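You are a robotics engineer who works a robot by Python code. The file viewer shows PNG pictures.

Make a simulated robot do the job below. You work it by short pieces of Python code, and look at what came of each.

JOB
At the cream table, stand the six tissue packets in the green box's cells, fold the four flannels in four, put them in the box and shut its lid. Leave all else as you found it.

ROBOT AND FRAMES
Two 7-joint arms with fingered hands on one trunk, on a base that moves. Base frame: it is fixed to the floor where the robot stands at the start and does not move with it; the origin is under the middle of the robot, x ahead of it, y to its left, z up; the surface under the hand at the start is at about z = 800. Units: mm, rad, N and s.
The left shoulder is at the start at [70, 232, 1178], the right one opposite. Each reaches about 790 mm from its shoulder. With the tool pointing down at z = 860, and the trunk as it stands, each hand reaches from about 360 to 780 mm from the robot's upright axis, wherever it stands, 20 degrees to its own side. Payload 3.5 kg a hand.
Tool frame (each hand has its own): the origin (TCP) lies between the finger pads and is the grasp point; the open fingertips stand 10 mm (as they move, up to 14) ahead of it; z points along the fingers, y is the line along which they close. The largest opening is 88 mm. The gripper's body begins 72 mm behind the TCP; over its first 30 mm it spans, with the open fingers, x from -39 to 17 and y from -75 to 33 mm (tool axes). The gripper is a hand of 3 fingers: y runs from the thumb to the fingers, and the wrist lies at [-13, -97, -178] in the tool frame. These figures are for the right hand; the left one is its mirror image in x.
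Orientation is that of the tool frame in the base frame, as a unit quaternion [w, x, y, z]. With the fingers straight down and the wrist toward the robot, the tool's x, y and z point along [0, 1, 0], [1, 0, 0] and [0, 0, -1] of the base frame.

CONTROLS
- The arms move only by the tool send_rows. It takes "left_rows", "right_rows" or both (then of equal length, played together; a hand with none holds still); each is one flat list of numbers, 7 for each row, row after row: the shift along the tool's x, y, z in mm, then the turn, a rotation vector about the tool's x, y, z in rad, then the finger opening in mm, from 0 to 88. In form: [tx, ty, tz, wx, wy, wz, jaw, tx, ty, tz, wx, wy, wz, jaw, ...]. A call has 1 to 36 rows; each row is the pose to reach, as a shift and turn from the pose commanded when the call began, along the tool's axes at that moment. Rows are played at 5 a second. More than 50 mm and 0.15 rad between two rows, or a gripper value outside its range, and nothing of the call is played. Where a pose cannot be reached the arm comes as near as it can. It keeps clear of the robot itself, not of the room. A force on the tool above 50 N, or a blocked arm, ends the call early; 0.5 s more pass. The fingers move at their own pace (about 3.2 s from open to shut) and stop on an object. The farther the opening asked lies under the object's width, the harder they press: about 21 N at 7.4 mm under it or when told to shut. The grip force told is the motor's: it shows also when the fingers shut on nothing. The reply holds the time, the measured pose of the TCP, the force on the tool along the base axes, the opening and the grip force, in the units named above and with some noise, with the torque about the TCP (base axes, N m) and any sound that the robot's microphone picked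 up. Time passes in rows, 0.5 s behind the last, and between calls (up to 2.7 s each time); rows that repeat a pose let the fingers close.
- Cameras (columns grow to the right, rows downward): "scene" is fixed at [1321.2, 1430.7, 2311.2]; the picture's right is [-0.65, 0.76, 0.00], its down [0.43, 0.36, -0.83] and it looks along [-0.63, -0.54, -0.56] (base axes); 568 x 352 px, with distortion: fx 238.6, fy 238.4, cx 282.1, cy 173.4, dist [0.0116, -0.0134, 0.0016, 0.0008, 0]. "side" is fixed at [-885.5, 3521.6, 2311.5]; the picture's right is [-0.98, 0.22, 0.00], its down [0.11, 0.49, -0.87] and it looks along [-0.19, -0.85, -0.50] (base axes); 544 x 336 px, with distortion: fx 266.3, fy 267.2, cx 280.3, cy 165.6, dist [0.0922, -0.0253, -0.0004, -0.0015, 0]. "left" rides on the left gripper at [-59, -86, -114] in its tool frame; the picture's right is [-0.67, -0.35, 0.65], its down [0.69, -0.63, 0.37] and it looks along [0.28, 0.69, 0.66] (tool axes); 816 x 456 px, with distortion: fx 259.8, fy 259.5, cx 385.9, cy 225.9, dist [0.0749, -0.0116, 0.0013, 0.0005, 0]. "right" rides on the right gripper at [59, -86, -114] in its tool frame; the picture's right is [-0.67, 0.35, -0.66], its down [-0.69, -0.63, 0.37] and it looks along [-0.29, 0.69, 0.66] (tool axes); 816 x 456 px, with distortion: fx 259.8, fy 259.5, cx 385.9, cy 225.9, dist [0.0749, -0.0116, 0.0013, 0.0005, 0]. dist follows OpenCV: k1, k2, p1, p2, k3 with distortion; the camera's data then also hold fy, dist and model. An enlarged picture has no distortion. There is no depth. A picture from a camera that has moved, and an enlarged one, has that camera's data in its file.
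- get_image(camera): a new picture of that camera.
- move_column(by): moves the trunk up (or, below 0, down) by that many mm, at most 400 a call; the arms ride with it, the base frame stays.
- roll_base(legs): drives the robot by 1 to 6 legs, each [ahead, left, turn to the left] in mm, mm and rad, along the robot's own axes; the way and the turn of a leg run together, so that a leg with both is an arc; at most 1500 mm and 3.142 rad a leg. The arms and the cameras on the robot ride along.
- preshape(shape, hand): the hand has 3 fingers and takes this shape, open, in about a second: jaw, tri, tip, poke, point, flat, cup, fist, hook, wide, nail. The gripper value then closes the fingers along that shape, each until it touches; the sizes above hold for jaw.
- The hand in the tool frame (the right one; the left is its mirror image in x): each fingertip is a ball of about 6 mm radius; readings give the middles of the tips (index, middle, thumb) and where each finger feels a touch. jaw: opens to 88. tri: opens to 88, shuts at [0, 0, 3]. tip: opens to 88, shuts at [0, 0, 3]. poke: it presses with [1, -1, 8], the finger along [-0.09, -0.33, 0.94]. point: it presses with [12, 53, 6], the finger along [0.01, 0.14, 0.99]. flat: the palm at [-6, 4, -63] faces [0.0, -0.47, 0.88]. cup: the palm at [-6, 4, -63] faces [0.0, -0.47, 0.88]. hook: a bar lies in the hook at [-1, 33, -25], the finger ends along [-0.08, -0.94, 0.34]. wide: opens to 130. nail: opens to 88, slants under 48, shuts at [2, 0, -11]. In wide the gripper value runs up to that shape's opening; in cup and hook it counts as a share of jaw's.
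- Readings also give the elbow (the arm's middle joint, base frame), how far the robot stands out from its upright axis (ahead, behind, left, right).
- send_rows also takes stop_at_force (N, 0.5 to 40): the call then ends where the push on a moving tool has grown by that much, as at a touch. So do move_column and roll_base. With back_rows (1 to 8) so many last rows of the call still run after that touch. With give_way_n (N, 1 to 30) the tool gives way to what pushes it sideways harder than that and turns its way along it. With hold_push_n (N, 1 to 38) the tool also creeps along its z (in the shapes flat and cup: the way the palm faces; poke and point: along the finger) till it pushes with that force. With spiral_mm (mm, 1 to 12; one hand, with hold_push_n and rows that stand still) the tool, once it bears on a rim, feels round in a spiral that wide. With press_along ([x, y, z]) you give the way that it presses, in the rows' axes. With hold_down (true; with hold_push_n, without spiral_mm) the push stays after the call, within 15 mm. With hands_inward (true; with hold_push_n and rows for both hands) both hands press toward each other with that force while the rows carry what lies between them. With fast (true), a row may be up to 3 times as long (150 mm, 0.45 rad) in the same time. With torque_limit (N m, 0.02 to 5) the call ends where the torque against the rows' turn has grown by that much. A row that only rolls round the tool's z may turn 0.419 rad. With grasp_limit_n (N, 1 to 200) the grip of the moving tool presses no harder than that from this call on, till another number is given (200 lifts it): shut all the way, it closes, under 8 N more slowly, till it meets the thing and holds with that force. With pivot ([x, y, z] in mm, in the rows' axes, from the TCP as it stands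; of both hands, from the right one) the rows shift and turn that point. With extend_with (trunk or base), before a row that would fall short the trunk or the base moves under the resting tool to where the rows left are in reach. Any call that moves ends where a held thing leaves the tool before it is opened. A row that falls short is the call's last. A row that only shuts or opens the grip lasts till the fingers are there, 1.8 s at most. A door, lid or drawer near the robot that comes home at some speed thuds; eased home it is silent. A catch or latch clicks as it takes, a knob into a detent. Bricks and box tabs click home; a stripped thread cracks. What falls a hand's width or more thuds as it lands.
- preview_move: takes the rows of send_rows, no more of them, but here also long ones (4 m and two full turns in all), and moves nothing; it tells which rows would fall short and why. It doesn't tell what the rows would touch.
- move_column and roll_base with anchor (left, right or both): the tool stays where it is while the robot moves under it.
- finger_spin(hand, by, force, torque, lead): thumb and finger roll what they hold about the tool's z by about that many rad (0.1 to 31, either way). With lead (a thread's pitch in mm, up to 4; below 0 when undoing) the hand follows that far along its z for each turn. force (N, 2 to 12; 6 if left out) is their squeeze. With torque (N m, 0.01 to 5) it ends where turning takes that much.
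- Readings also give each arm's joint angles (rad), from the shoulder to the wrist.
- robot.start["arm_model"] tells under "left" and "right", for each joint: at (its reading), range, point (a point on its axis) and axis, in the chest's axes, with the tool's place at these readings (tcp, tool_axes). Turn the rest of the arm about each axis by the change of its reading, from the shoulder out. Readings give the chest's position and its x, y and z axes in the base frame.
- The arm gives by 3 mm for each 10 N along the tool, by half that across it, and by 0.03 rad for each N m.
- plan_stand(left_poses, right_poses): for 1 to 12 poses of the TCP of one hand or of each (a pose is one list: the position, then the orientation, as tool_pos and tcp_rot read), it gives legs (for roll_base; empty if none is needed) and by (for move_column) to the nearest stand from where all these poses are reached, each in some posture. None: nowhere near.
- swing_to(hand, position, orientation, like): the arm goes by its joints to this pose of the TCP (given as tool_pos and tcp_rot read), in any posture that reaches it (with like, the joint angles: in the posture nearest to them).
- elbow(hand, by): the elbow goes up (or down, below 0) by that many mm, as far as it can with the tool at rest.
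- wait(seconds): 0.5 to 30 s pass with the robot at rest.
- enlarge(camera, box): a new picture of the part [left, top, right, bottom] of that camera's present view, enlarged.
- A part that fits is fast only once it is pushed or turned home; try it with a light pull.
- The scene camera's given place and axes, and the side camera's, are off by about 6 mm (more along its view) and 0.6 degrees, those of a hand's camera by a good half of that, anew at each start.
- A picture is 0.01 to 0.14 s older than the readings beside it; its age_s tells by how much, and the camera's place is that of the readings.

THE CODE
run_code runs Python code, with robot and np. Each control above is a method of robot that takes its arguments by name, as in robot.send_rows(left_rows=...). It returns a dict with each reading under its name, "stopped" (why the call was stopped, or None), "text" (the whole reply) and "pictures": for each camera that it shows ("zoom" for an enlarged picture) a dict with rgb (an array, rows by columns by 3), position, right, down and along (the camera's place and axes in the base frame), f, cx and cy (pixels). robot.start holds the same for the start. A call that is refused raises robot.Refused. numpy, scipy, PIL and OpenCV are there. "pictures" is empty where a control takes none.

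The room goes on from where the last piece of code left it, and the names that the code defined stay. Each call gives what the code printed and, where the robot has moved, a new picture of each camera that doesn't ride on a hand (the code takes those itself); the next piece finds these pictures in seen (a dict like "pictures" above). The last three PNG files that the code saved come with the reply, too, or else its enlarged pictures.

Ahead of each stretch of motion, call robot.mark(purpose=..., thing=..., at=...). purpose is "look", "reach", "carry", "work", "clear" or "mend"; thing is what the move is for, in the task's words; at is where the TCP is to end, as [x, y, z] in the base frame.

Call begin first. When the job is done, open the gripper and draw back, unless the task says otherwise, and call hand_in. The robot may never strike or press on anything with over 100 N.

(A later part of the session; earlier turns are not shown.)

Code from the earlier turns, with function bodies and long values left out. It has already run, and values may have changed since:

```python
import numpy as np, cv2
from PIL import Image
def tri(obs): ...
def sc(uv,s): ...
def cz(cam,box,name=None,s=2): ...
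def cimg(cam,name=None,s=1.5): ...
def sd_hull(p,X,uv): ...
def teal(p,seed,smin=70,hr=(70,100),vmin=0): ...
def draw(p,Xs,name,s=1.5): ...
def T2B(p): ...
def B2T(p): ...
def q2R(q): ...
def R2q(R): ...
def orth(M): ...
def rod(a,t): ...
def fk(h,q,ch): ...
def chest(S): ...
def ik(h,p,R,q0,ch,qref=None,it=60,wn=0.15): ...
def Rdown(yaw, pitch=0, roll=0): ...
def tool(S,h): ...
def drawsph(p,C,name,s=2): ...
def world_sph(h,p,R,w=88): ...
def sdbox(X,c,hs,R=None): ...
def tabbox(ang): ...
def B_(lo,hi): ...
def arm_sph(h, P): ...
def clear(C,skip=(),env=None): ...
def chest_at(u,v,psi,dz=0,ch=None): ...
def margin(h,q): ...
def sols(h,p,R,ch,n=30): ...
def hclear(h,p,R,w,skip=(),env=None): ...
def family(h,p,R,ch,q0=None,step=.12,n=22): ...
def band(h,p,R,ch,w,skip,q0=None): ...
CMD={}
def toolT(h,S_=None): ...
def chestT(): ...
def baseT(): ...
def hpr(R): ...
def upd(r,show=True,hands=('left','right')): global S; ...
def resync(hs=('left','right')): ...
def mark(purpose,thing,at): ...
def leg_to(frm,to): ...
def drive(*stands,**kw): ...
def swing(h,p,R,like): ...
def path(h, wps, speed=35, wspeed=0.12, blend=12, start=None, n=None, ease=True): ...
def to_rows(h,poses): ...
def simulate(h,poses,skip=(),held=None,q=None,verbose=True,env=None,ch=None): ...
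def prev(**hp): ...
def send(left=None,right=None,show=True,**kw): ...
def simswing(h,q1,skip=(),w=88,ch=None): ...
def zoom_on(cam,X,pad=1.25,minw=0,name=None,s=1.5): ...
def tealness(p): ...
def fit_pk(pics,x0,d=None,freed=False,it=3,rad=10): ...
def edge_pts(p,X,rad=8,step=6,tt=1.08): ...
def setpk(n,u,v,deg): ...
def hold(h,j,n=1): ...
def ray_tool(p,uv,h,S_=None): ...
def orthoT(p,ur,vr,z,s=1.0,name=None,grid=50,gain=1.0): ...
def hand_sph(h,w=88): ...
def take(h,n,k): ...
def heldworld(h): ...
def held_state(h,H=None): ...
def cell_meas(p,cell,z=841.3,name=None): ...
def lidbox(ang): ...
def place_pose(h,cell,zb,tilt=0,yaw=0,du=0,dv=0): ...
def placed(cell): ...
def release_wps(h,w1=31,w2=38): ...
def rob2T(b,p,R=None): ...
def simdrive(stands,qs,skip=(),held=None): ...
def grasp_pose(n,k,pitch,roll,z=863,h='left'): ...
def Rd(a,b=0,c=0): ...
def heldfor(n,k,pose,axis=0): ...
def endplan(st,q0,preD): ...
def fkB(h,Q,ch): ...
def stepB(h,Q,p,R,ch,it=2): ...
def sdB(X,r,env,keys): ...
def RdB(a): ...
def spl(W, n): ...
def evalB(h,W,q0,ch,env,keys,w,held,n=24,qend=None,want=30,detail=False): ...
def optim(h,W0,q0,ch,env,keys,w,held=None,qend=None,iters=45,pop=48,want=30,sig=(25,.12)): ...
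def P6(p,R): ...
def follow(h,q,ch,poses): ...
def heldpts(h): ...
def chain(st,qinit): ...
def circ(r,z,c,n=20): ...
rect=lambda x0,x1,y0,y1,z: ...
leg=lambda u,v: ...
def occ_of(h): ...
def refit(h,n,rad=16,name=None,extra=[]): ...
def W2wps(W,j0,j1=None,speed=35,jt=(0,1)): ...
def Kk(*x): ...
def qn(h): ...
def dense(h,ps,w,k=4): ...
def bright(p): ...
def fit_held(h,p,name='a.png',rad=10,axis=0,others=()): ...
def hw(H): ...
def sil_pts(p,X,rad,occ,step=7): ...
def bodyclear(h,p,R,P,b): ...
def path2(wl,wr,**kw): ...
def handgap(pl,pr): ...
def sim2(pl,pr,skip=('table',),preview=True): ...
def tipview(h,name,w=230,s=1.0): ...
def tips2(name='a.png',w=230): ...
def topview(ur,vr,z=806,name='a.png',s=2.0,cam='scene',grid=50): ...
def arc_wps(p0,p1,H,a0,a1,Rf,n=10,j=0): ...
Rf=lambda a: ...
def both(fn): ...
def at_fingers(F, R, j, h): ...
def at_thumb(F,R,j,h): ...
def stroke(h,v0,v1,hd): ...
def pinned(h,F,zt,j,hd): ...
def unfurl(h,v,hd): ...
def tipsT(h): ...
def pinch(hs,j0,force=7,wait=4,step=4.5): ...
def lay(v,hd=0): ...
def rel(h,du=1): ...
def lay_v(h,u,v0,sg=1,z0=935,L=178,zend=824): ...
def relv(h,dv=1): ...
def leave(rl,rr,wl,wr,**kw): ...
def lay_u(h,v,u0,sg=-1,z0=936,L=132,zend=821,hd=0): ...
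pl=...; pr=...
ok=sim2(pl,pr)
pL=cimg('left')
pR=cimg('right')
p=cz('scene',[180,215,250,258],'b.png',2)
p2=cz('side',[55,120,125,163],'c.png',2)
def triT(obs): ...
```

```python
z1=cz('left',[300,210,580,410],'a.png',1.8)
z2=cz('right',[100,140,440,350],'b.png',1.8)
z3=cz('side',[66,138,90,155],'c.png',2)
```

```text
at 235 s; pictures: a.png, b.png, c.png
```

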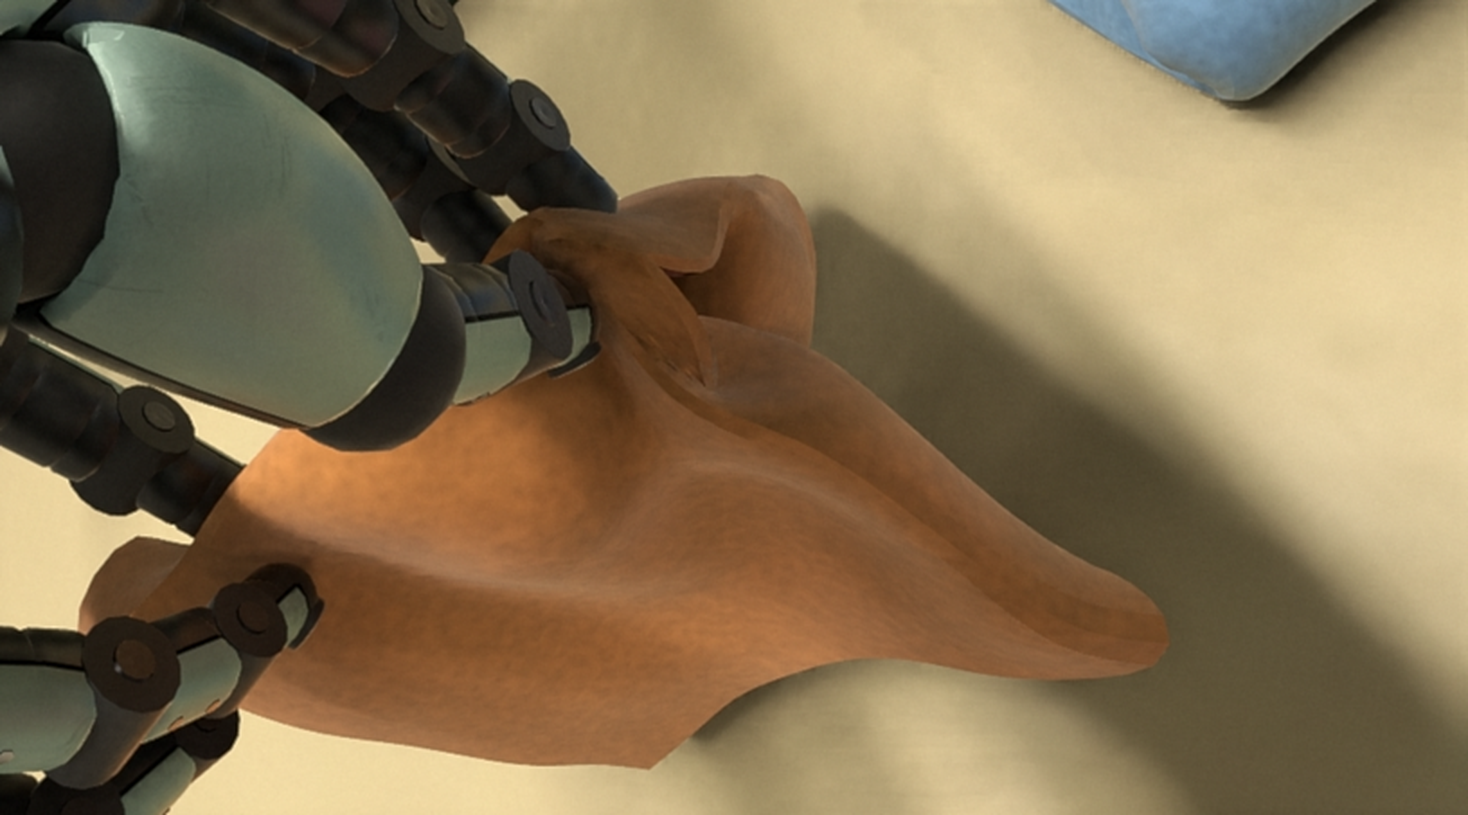

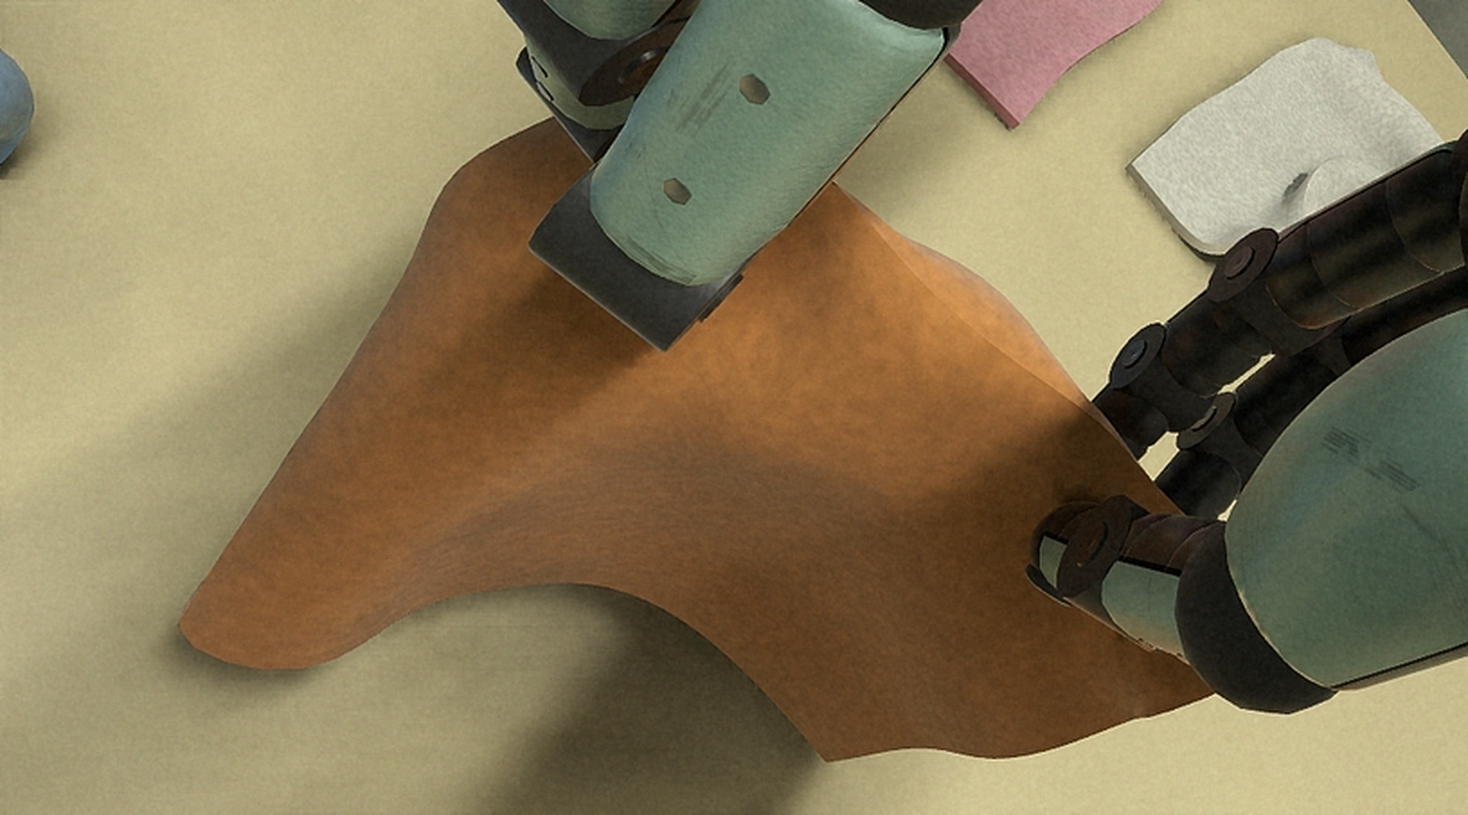

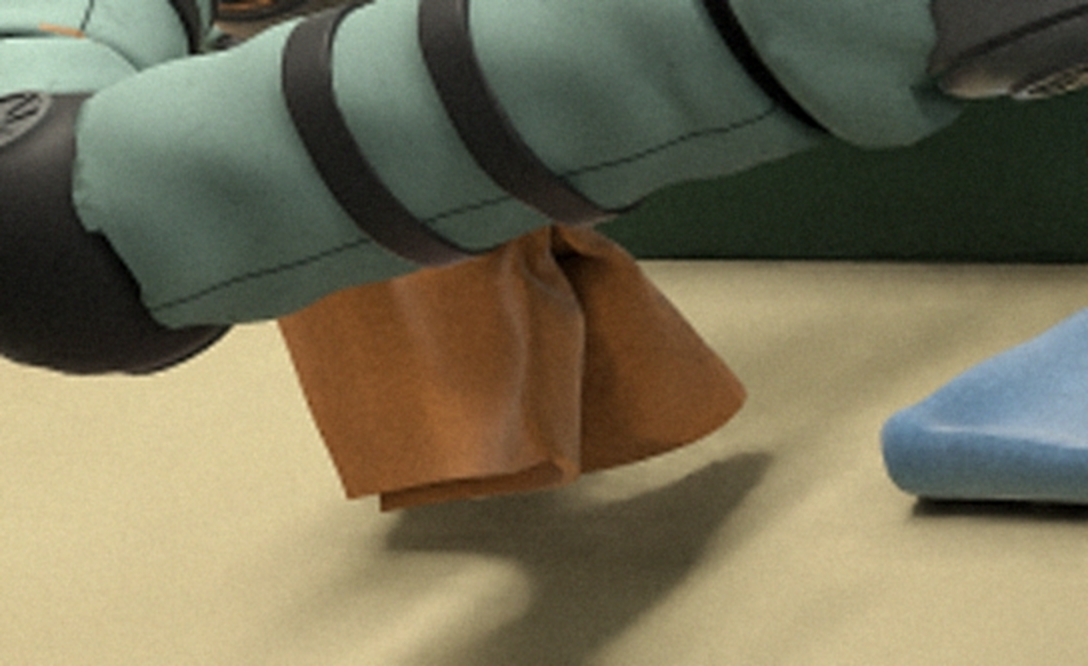

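```python
print('lead near',triT([(p,sc((692,461),2)),(z1,sc((1167,640),1.8)),(z3,sc((578,474),2))]))
print('trail near',triT([(z3,sc((745,397),2)),(z2,sc((178,625),1.8))]))
print('trail near w/ left',triT([(z3,sc((745,397),2)),(z2,sc((178,625),1.8)),(z1,sc((770,178),1.8))]))
print('lead far',triT([(z1,sc((650,768),1.8)),(z3,sc((349,498),2)),(p,sc((449,580),2))]))
print('lead far inner',triT([(z3,sc((383,510),2)),(p,sc((464,576),2))]))
```

```text
lead near (array([618.8, 460.1, 853.7]), array([2.7, 3.6, 3. ]))
trail near (array([633.3, 344.1, 825.2]), array([0.8, 0.8]))
trail near w/ left (array([633.7, 343.8, 825.5]), array([0.8, 0.9, 0.7]))
lead far (array([730.6, 429.3, 824.8]), array([0.6, 0.8, 0.6]))
lead far inner (array([723.2, 424.6, 817.4]), array([0.5, 0.5]))
at 235 s; pictures: none, as the robot has not moved
```

```python
def wv(h,u,pts,sg=1):
    hd=90 if h=='right' else -90; k=-sg if h=='right' else sg
    return [(np.array([u,v,z]),Rd(hd,k*pt),0,sp) for v,z,pt,sp in pts]
pts=[(362,933,3,16),(375,917,8,11),(425,903,14,12),(475,890,18,12)]
pl,pr=path2(wv('left',640.5,pts),wv('right',716,pts))
ok=sim2(pl,pr)
if ok and handgap(pl,pr)>=10:
    mark('work','orange flannel',(678,570,824))
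    send(pl,pr)
z1=cz('left',[250,150,650,456],'a.png',1.6)
p=cz('scene',[185,220,255,263],'b.png',2)
z3=cz('side',[62,138,92,158],'c.png',2)
```

```text
sim left: n=14 hand (159.1, 'bl', 5, 2) arm (339.1, 'bl', 10, 2) held (1000000000.0,) ikerr 0.0 margin 0.75 q [ 0.92  0.77 -0.79  1.62  2.11 -1.15 -0.61] el [ 443.  818. 1016.]
sim right: n=14 hand (139.5, 'lid', 20, 2) arm (135.7, 'bf', 5, 0) held (1000000000.0,) ikerr 0.0 margin 0.57 q [ 1.44  0.17 -0.94  0.82  1.82 -1.64 -0.24] el [ 520.  240. 1088.]
hand gap 20
['every row is in reach']
t 238.7 stopped: None | base [161.382 417.957   0.001] chest z 1156.2
   left joints allow a turn about the tool's z of : [1.222, -2.269]
   right joints allow a turn about the tool's z of : [1.571, -0.175]
  left [640.7 475.7 889.5] [-90.1  17.9  -0.3] w 3.4 gf 21.1 F [ 2.3 -2.4  0. ] q [ 0.92  0.77 -0.78  1.63  2.11 -1.16 -0.6 ] el [ 441.  818. 1017.]
  right [716.1 474.5 889.5] [ 90.3 -17.7   0.1] w 4.5 gf 20.8 F [-0.7 -0.8  0.1] q [ 1.43  0.18 -0.93  0.85  1.82 -1.65 -0.24] el [ 519.  236. 1087.]
   off target [ 0.2  0.7 -0.5] [ 0.002  0.005 -0.004]
   off target [ 0.1 -0.5 -0.5] [0.005 0.001 0.005]
at 239 s; pictures: scene, side, a.png, b.png, c.png
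```

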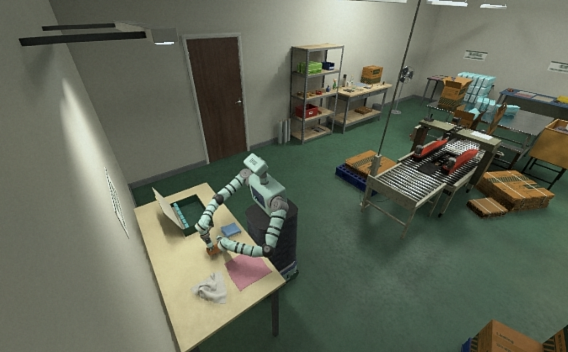

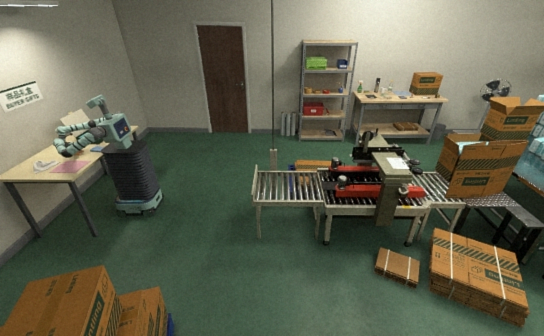

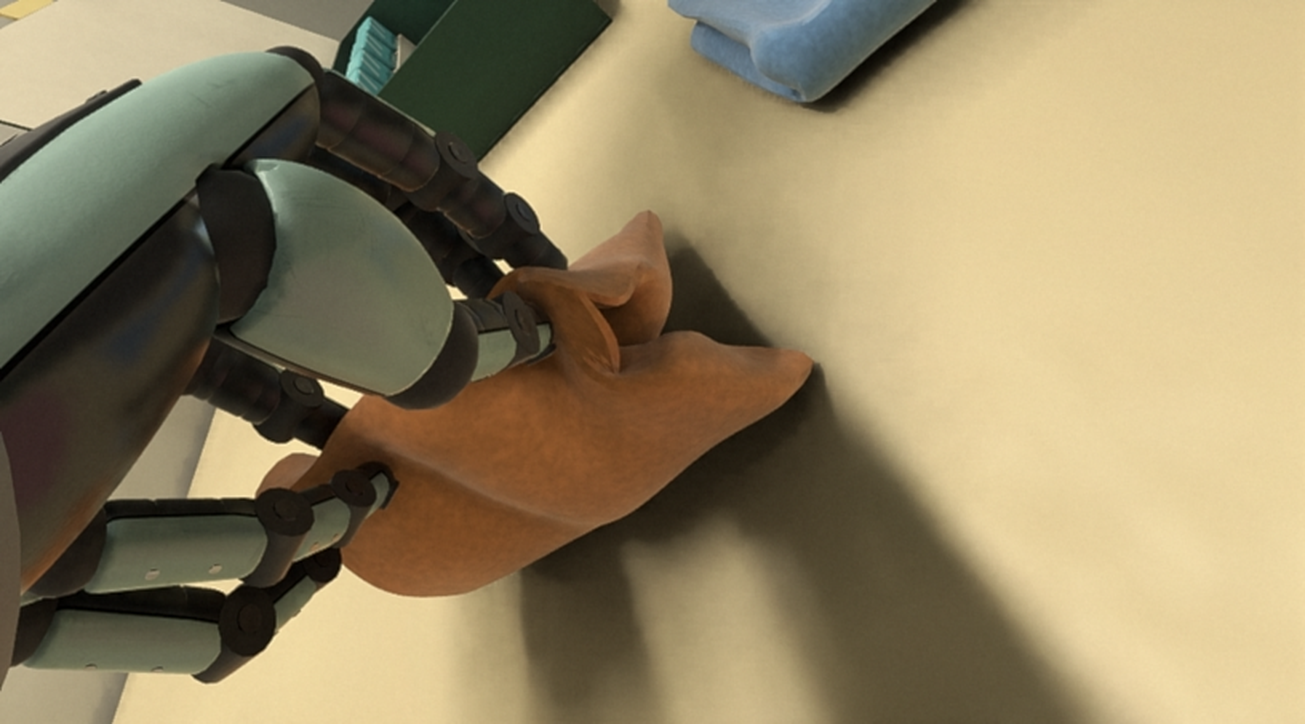

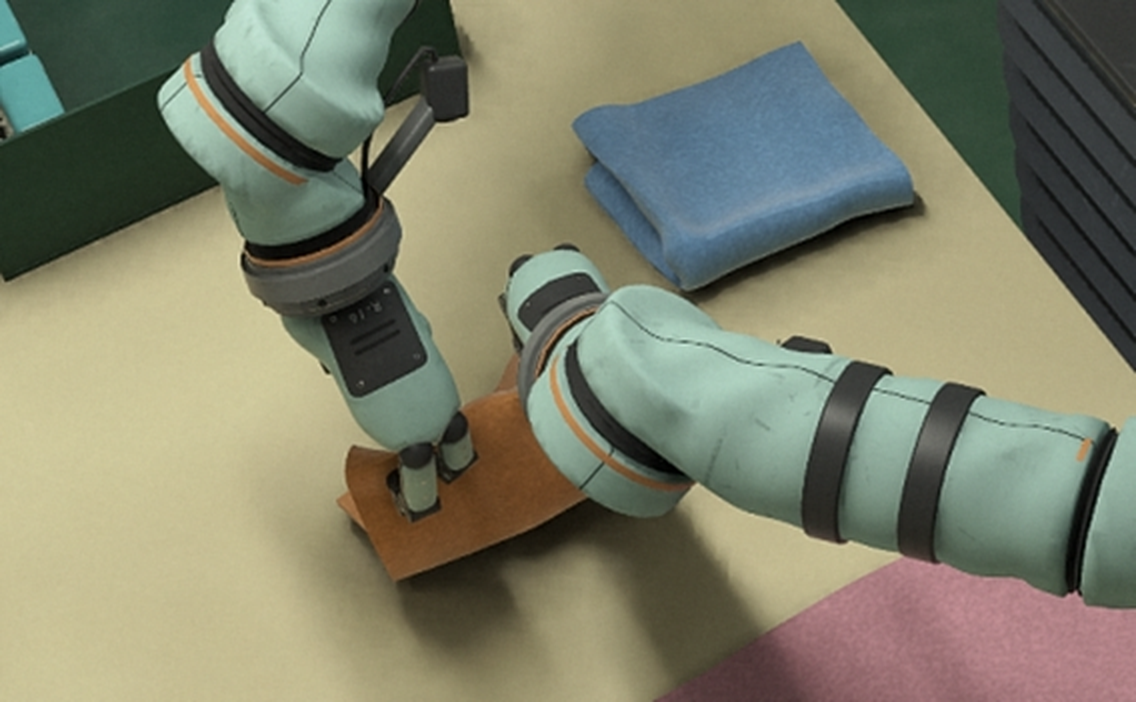

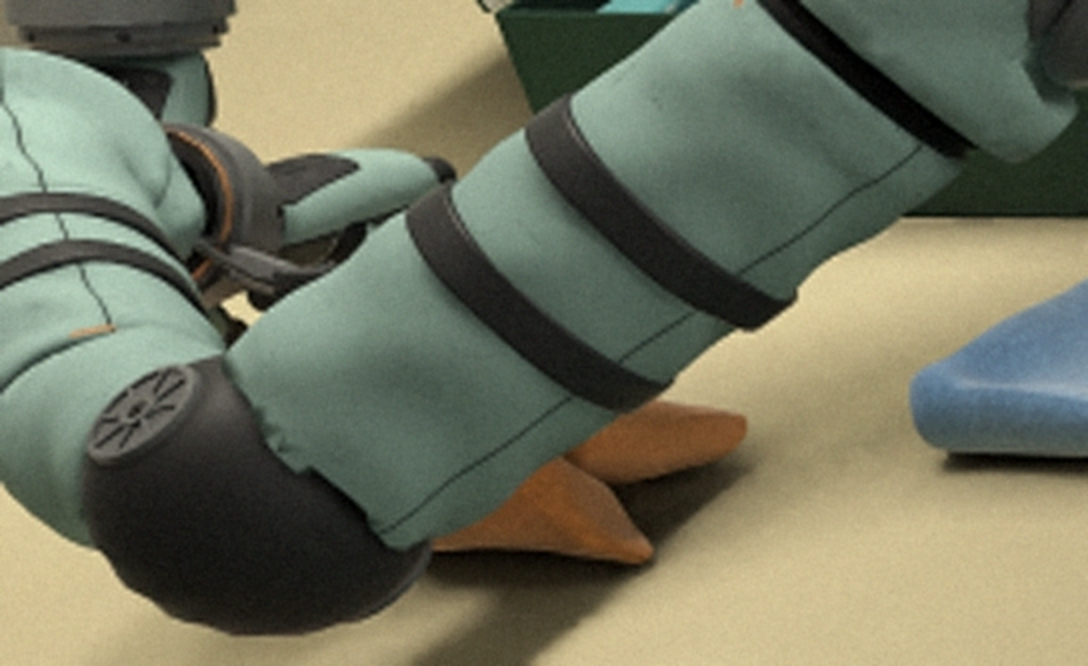

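```python
print('lead near',triT([(z1,sc((812,362),1.6)),(z3,sc((650,555),2))]))
print('trail near',triT([(z1,sc((650,212),1.6)),(z3,sc((745,425),2))]))
z2=cz('right',[60,100,460,380],'a.png',1.6)
```

```text
lead near (array([610.2, 471.7, 805.4]), array([0.9, 0.9]))
trail near (array([625.1, 382.5, 814.3]), array([0.5, 0.5]))
at 239 s; pictures: a.png
```

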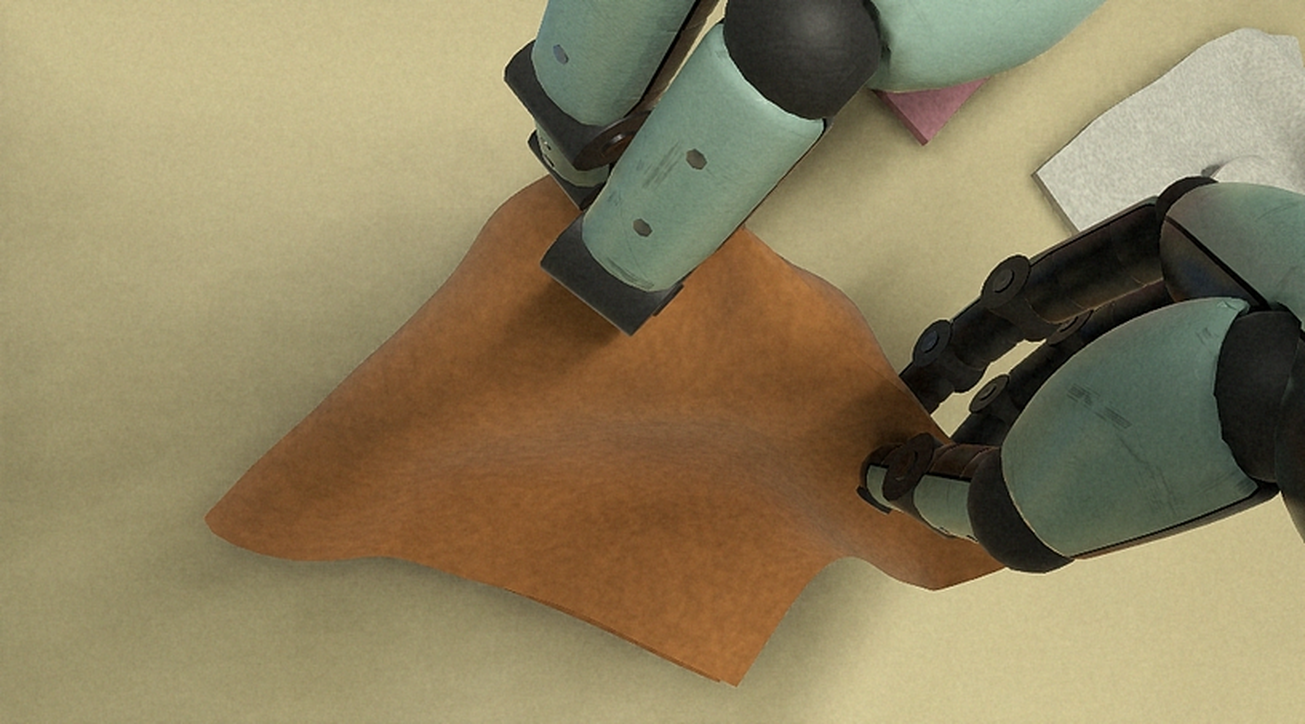

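```python
pts=[(512,882,18,12),(545,862,17,12),(565,838,16,11),(572,826,15,8)]
pl,pr=path2(wv('left',640.5,pts),wv('right',716,pts))
ok=sim2(pl,pr)
if ok:
    send(pl,pr)
pL=cimg('left');pR=cimg('right'); Image.fromarray(np.hstack([pL['rgb'],pR['rgb']])).save('a.png')
p=cz('scene',[185,225,255,268],'b.png',2)
z3=cz('side',[58,138,92,160],'c.png',2)
```

```text
sim left: n=12 hand (270.1, 'bl', 5, 0) arm (444.0, 'wall', 10, 0) held (1000000000.0,) ikerr 0.0 margin 0.63 q [ 0.76  0.86 -0.72  1.5   2.23 -1.27 -0.87] el [ 404.  851. 1002.]
sim right: n=12 hand (255.4, 'lid', 20, 0) arm (169.0, 'bf', 5, 0) held (1000000000.0,) ikerr 260.7 margin 0.03 q [ 1.78 -0.32 -0.16  0.06  1.13 -1.11 -0.89] el [ 465.  384. 1164.]
hand gap 20
['right hand would fall short: row 6, 7, 8, 9, 10, 11, 12 (row 6: the arm is stretched; short by 4.0 mm and 0.0 rad; the last pose is in reach with the trunk moved by -150.0 mm; with extend_with the robot looks for a place from which the rows are in reach)']
at 239 s; pictures: scene, side, a.png, b.png, c.png
```

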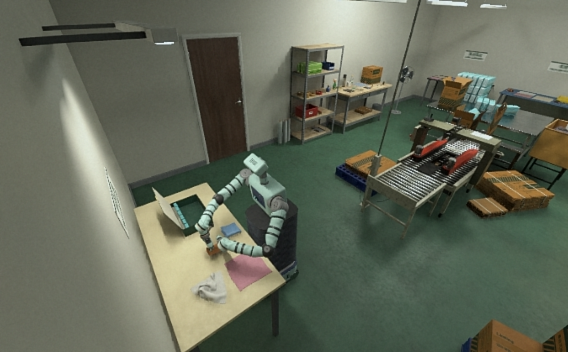

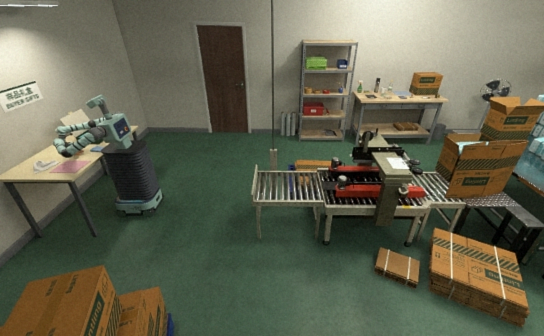

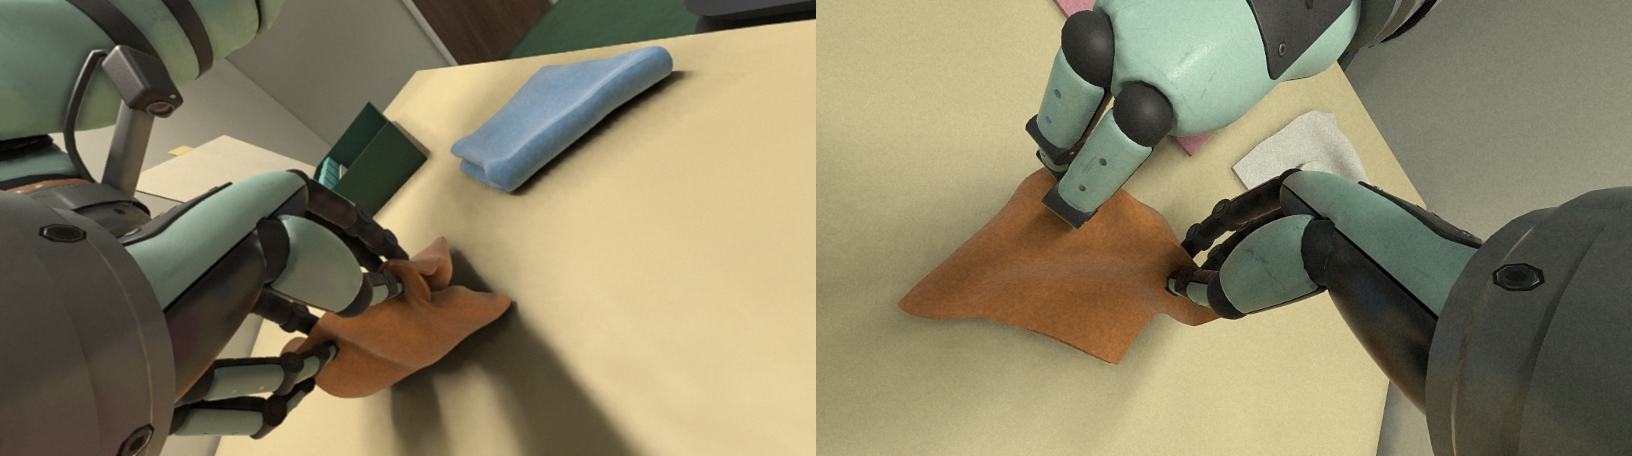

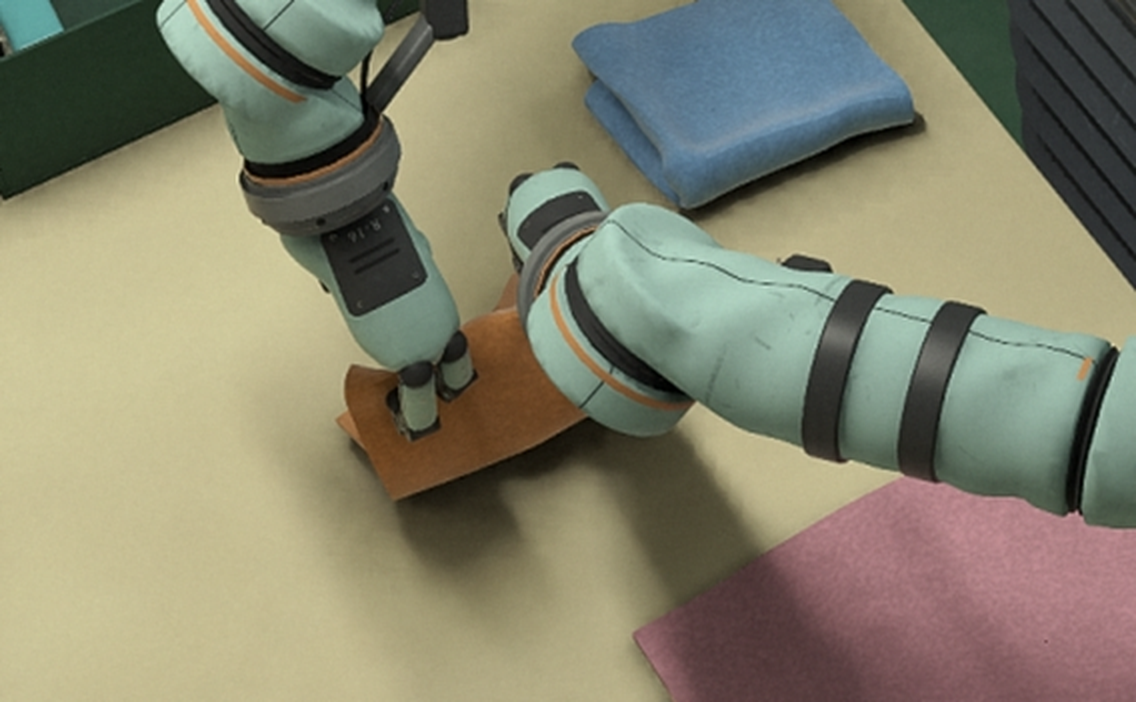

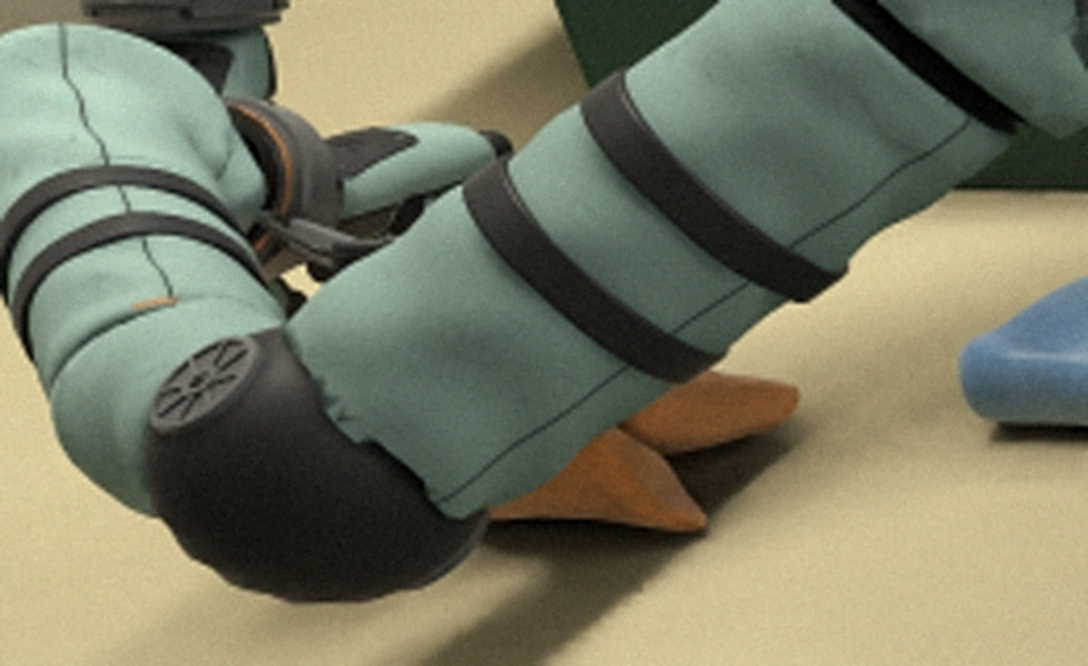

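```python
r=drive((162,560,0),anchor='both')
for h in ('left','right'): CMD[h][2]=0
print(handgap([CMD['left']],[CMD['right']]))
pl,pr=path2(wv('left',640.5,pts),wv('right',716,pts))
ok=sim2(pl,pr)
if ok and not r['stopped']:
    send(pl,pr)
pL=cimg('left');pR=cimg('right'); Image.fromarray(np.hstack([pL['rgb'],pR['rgb']])).save('a.png')
p=cz('scene',[185,225,255,268],'b.png',2)
z3=cz('side',[58,138,92,160],'c.png',2)
```

```text
t 242.2 stopped: None | base [162.056 560.037  -0.002] chest z 1156.2
  left [640.9 474.2 890. ] [-90.2  17.7  -0.3] w 3.4 gf 21.0 F [ 1.3 -0.  -0.1] q [ 1.09  0.45 -0.92  1.46  1.86 -1.03 -0.42] el [ 487.  857. 1013.]
  right [716.5 472.6 890.2] [ 90.2 -18.    0.4] w 4.5 gf 21.3 F [0.4 2.2 0.4] q [ 1.25  0.56 -0.87  1.23  1.93 -1.76 -0.23] el [ 507.  251. 1069.]
20
sim left: n=13 hand (268.4, 'bl', 10, 0) arm (437.8, 'wall', 10, 0) held (1000000000.0,) ikerr 0.0 margin 0.86 q [ 0.91  0.6  -0.88  1.49  1.94 -1.08 -0.64] el [451. 915. 988.]
sim right: n=13 hand (252.1, 'lid', 20, 0) arm (155.3, 'bf', 5, 0) held (1000000000.0,) ikerr 0.0 margin 0.65 q [ 1.26  0.25 -0.91  0.91  1.74 -1.53 -0.38] el [ 509.  340. 1042.]
hand gap 20
['every row is in reach']
t 246.0 stopped: None | base [162.078 559.939  -0.002] chest z 1156.2
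   left joints allow a turn about the tool's z of : [1.222, -2.443]
   right joints allow a turn about the tool's z of : [1.396, -0.349]
  left [640.2 572.7 827.3] [-89.9  15.4   0.2] w 3.4 gf 20.8 F [ 2.3 -1.2  4. ] q [ 0.9   0.61 -0.87  1.51  1.93 -1.08 -0.63] el [447. 918. 988.]
  right [715.9 573.9 826. ] [ 90.  -15.2  -0.2] w 4.3 gf 21.3 F [-0.3 -2.1  1.9] q [ 1.26  0.25 -0.91  0.93  1.73 -1.54 -0.36] el [ 507.  338. 1043.]
   off target [-0.3  0.7  1.3] [-0.006 -0.003  0.002]
   off target [-0.1  1.9  0. ] [-0.004 -0.003  0.   ]
at 246 s; pictures: scene, side, a.png, b.png, c.png
```

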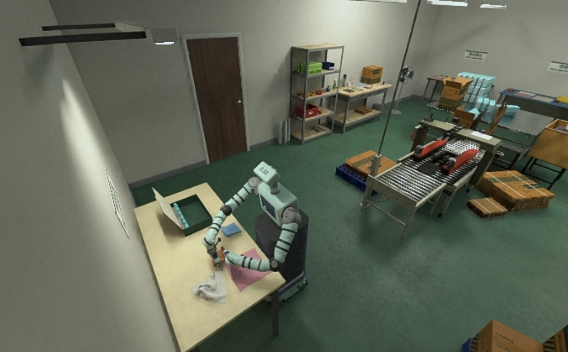

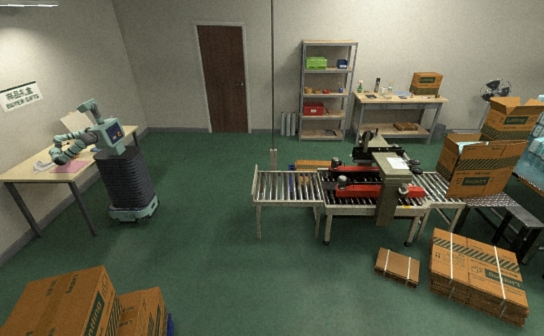

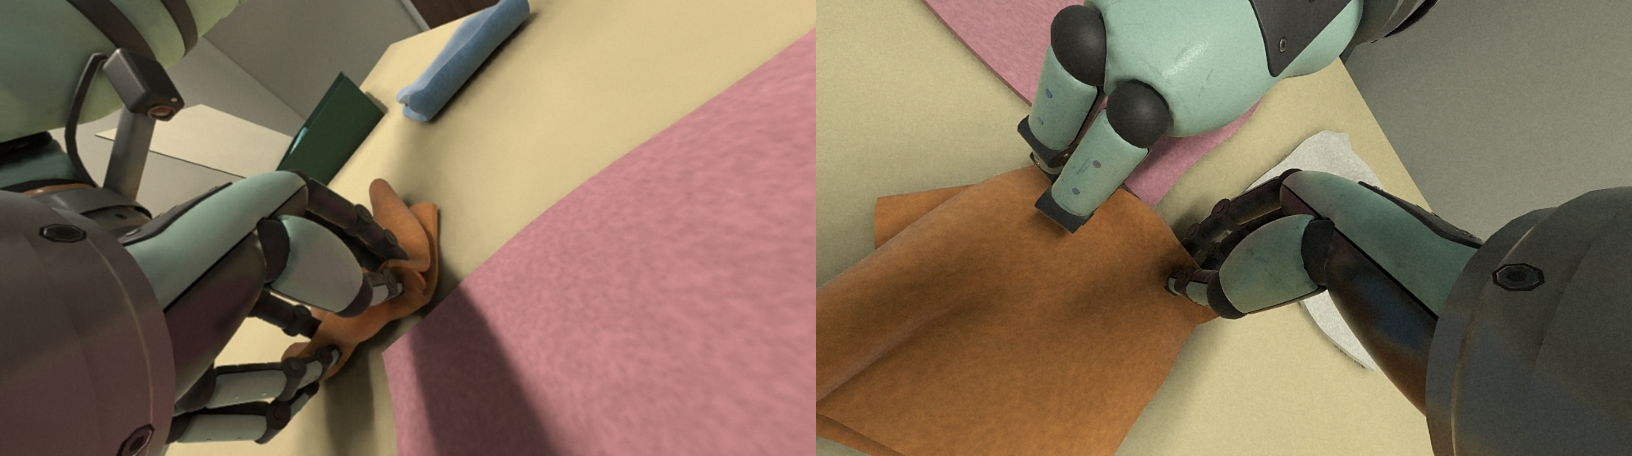

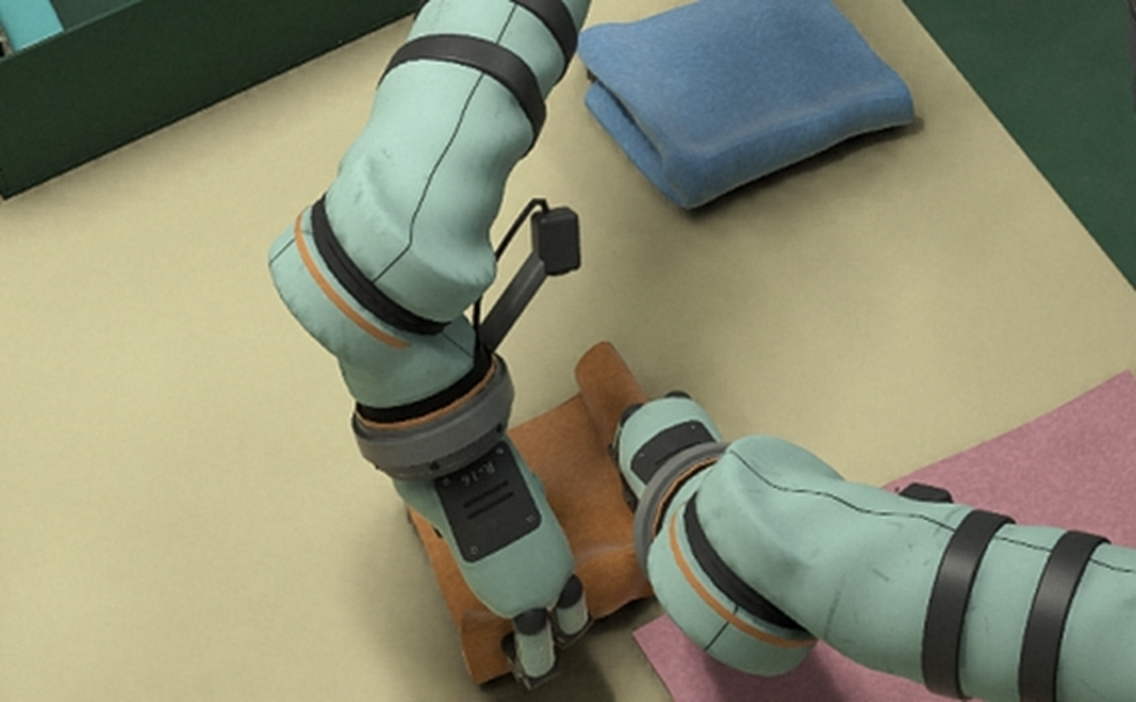

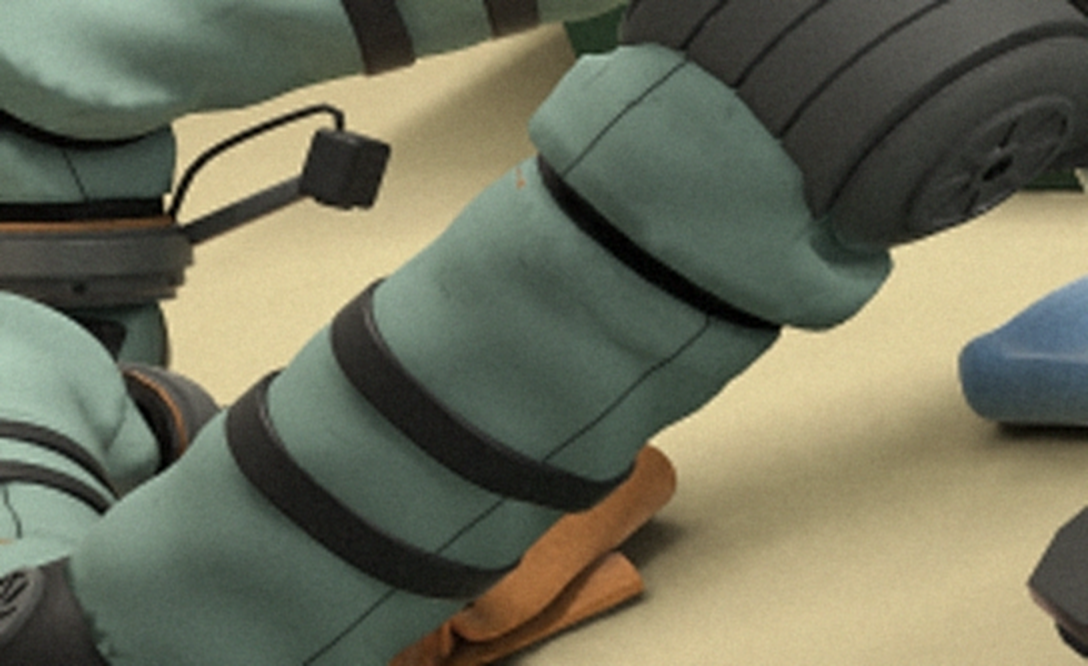

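```python
rl,rr=relv('left',1),relv('right',1)
wl=[((642,592,862),Rd(-88,12),40,18),((690,640,885),Rd(-45,4),38),((750,666,880),Rd(0,0),38)]
wr=[((718,590,862),Rd(88,-12),40,18),((745,520,890),Rd(45,-2),38),((750,457,880),Rd(0,0),38)]
pl,pr=leave(rl,rr,wl,wr)
ok=sim2(pl,pr)
print([handgap([a_],[b_]) for a_,b_ in zip(pl,pr)])
```

```text
sim left: n=20 hand (319.0, 'wall', 5, 19) arm (439.6, 'wall', 10, 19) held (1000000000.0,) ikerr 0.0 margin 0.73 q [ 1.12  0.65 -0.96  1.59  1.07 -1.6   1.56] el [ 486.  912. 1043.]
sim right: n=20 hand (247.0, 'bl', 18, 19) arm (124.0, 'bl', 5, 19) held (1000000000.0,) ikerr 0.0 margin 0.63 q [ 1.06  0.62 -0.87  1.6   1.05 -1.64  1.51] el [ 479.  218. 1027.]
hand gap 20
['every row is in reach']
[20, 20, 20, 20, 21, 23, 25, 28, 28, 31, 37, 49, 63, 74, 89, 83, 69, 56, 46, 41]
at 246 s; pictures: scene, side
```

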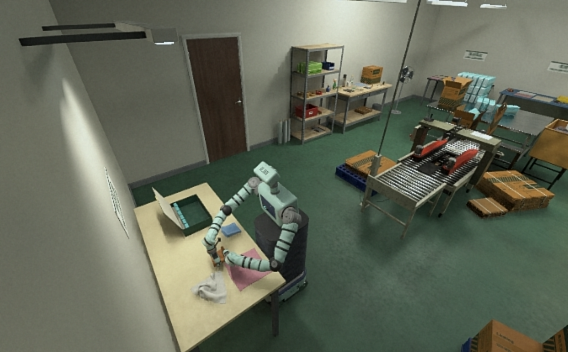

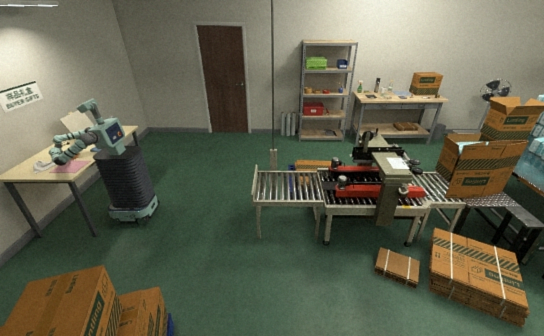

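```python
mark('clear','orange flannel',(750,560,880))
send(pl,pr)
pL=cimg('left');pR=cimg('right'); Image.fromarray(np.hstack([pL['rgb'],pR['rgb']])).save('a.png')
p=cz('scene',[185,225,255,268],'b.png',2)
orthoT(p,(580,790),(410,630),818,3,'c.png')
```

```text
t 250.4 stopped: None | base [162.078 559.939  -0.002] chest z 1156.2
   left joints allow a turn about the tool's z of : [2.094, -1.745]
   right joints allow a turn about the tool's z of : [1.745, -2.094]
  left [749.8 666.4 880.4] [ 0.1  0.2 -0.5] w 38.6 gf 0.1 F [ 0.6 -1.4 -0.3] q [ 1.1   0.66 -0.93  1.62  1.07 -1.62  1.56] el [ 482.  913. 1039.]
  right [750.  457.5 879.6] [-0.2  0.1  0.2] w 37.9 gf 0.1 F [-0.4  1.4  1. ] q [ 1.04  0.61 -0.84  1.61  1.04 -1.67  1.52] el [ 476.  218. 1022.]
   off target [-0.2  0.4  0.4] [-0.008 -0.004  0.002]
   off target [-0.   0.5 -0.4] [ 0.003 -0.002 -0.004]
at 250 s; pictures: scene, side, a.png, b.png, c.png
```

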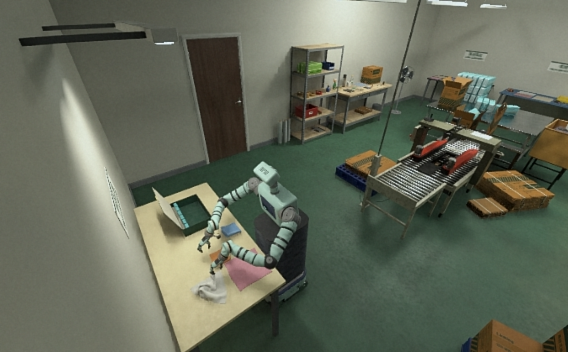

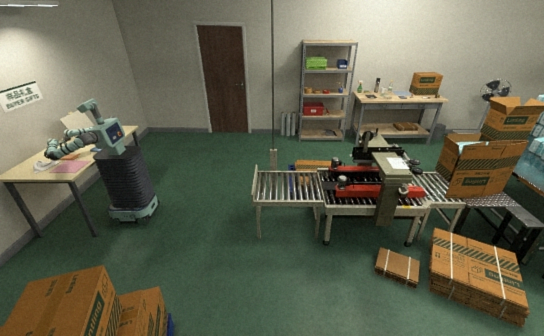

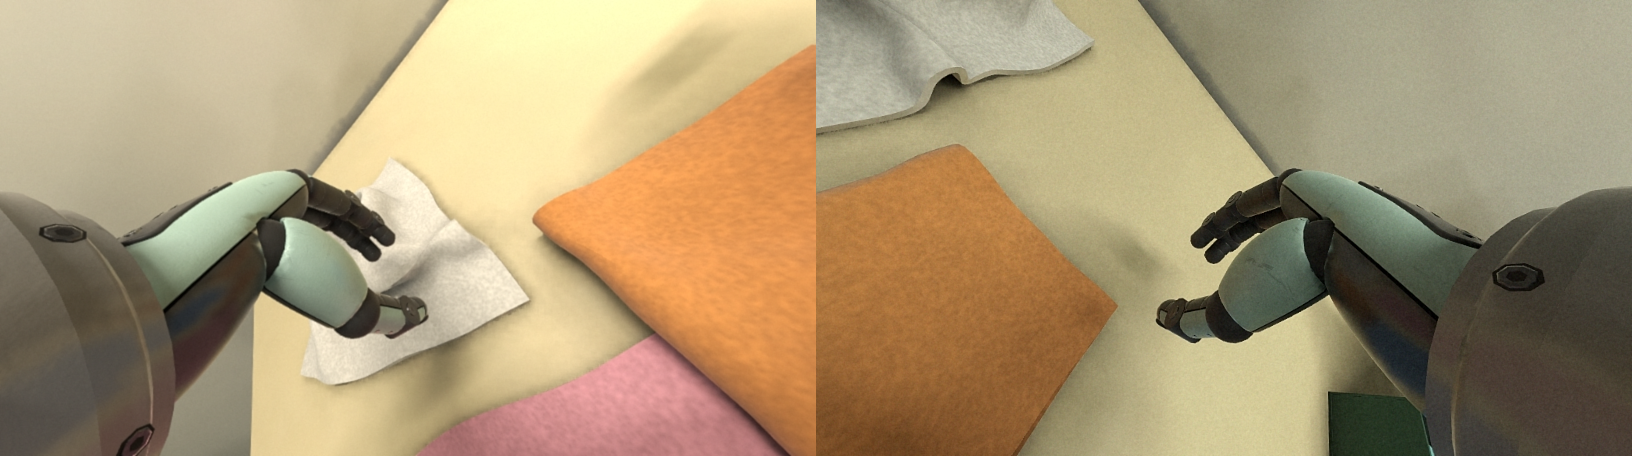

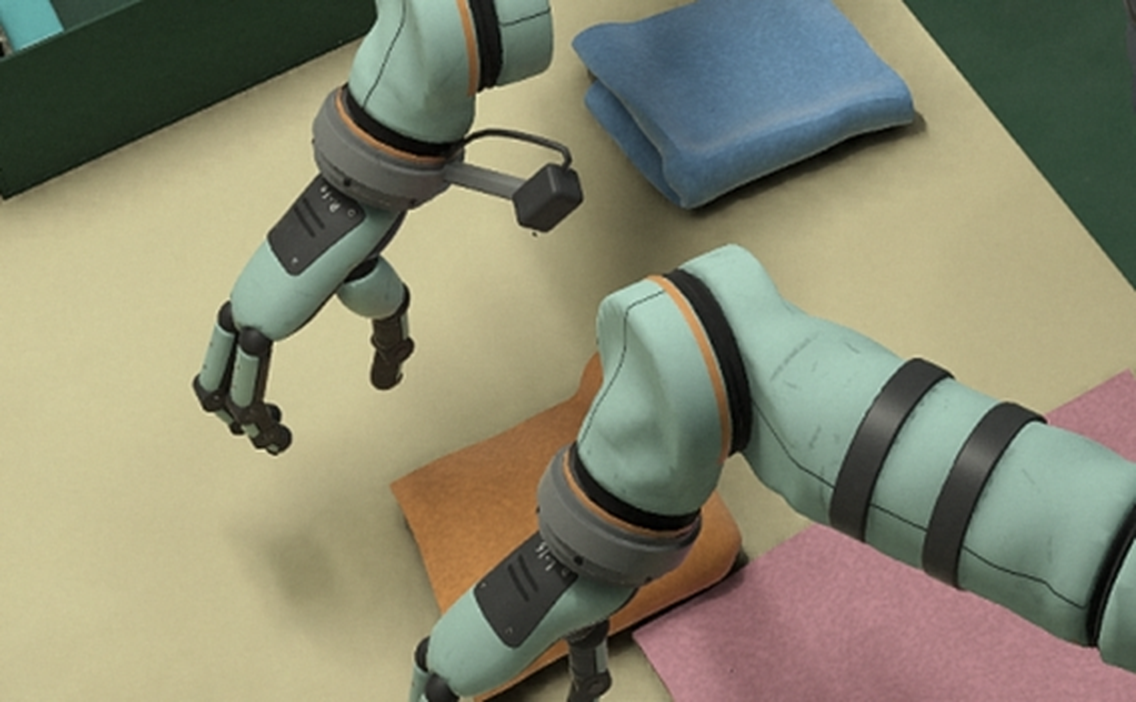

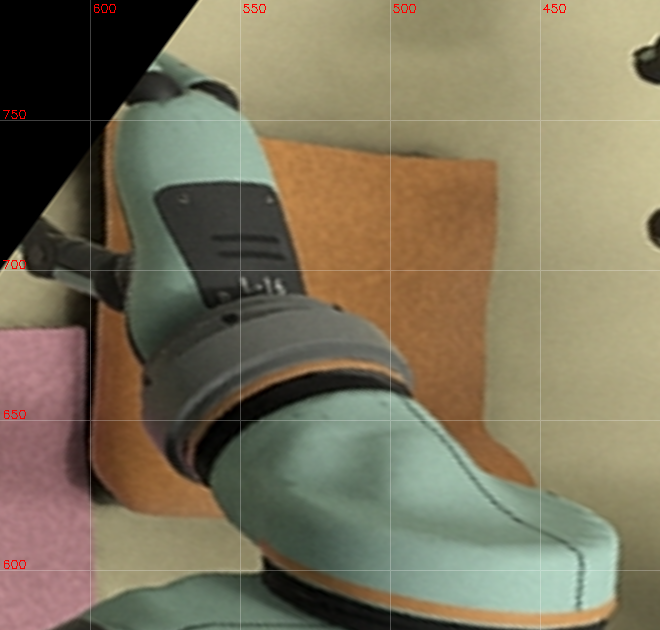

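```python
zl=cz('left',[280,140,560,400],'a.png',1.6)
zr=cz('right',[0,0,320,180],'b.png',1.6)
simdrive([(-40,720,0)],{h:qn(h) for h in('left','right')})
mark('reach','pink flannel',(550,720,880))
r=drive((-40,720,0))
p=cz('scene',[180,225,285,315],'c.png',2)
```

```text
left (71.5, 'table', 1, [-40.0, 720.0, 0.0])
right (70.2, 'table', 1, [-40.0, 720.0, 0.0])
body (39.5, 'table', 3, [155.3, 565.3, -0.0])
t 252.9 stopped: None | base [-39.683 719.615   0.013] chest z 1156.2
  left [547.8 835.2 879.7] [ 0.9  0.1 -0.2] w 38.6 gf 0.0 F [ 0.7 -0.2  0.2] q [ 1.1   0.65 -0.93  1.62  1.07 -1.62  1.56] el [ 276. 1077. 1039.]
  right [551.3 626.3 879.4] [0.7 0.1 0.1] w 37.9 gf 0.0 F [0.4 2.3 0.3] q [ 1.04  0.61 -0.84  1.61  1.04 -1.67  1.51] el [ 281.  384. 1022.]
at 253 s; pictures: scene, side, a.png, b.png, c.png
```

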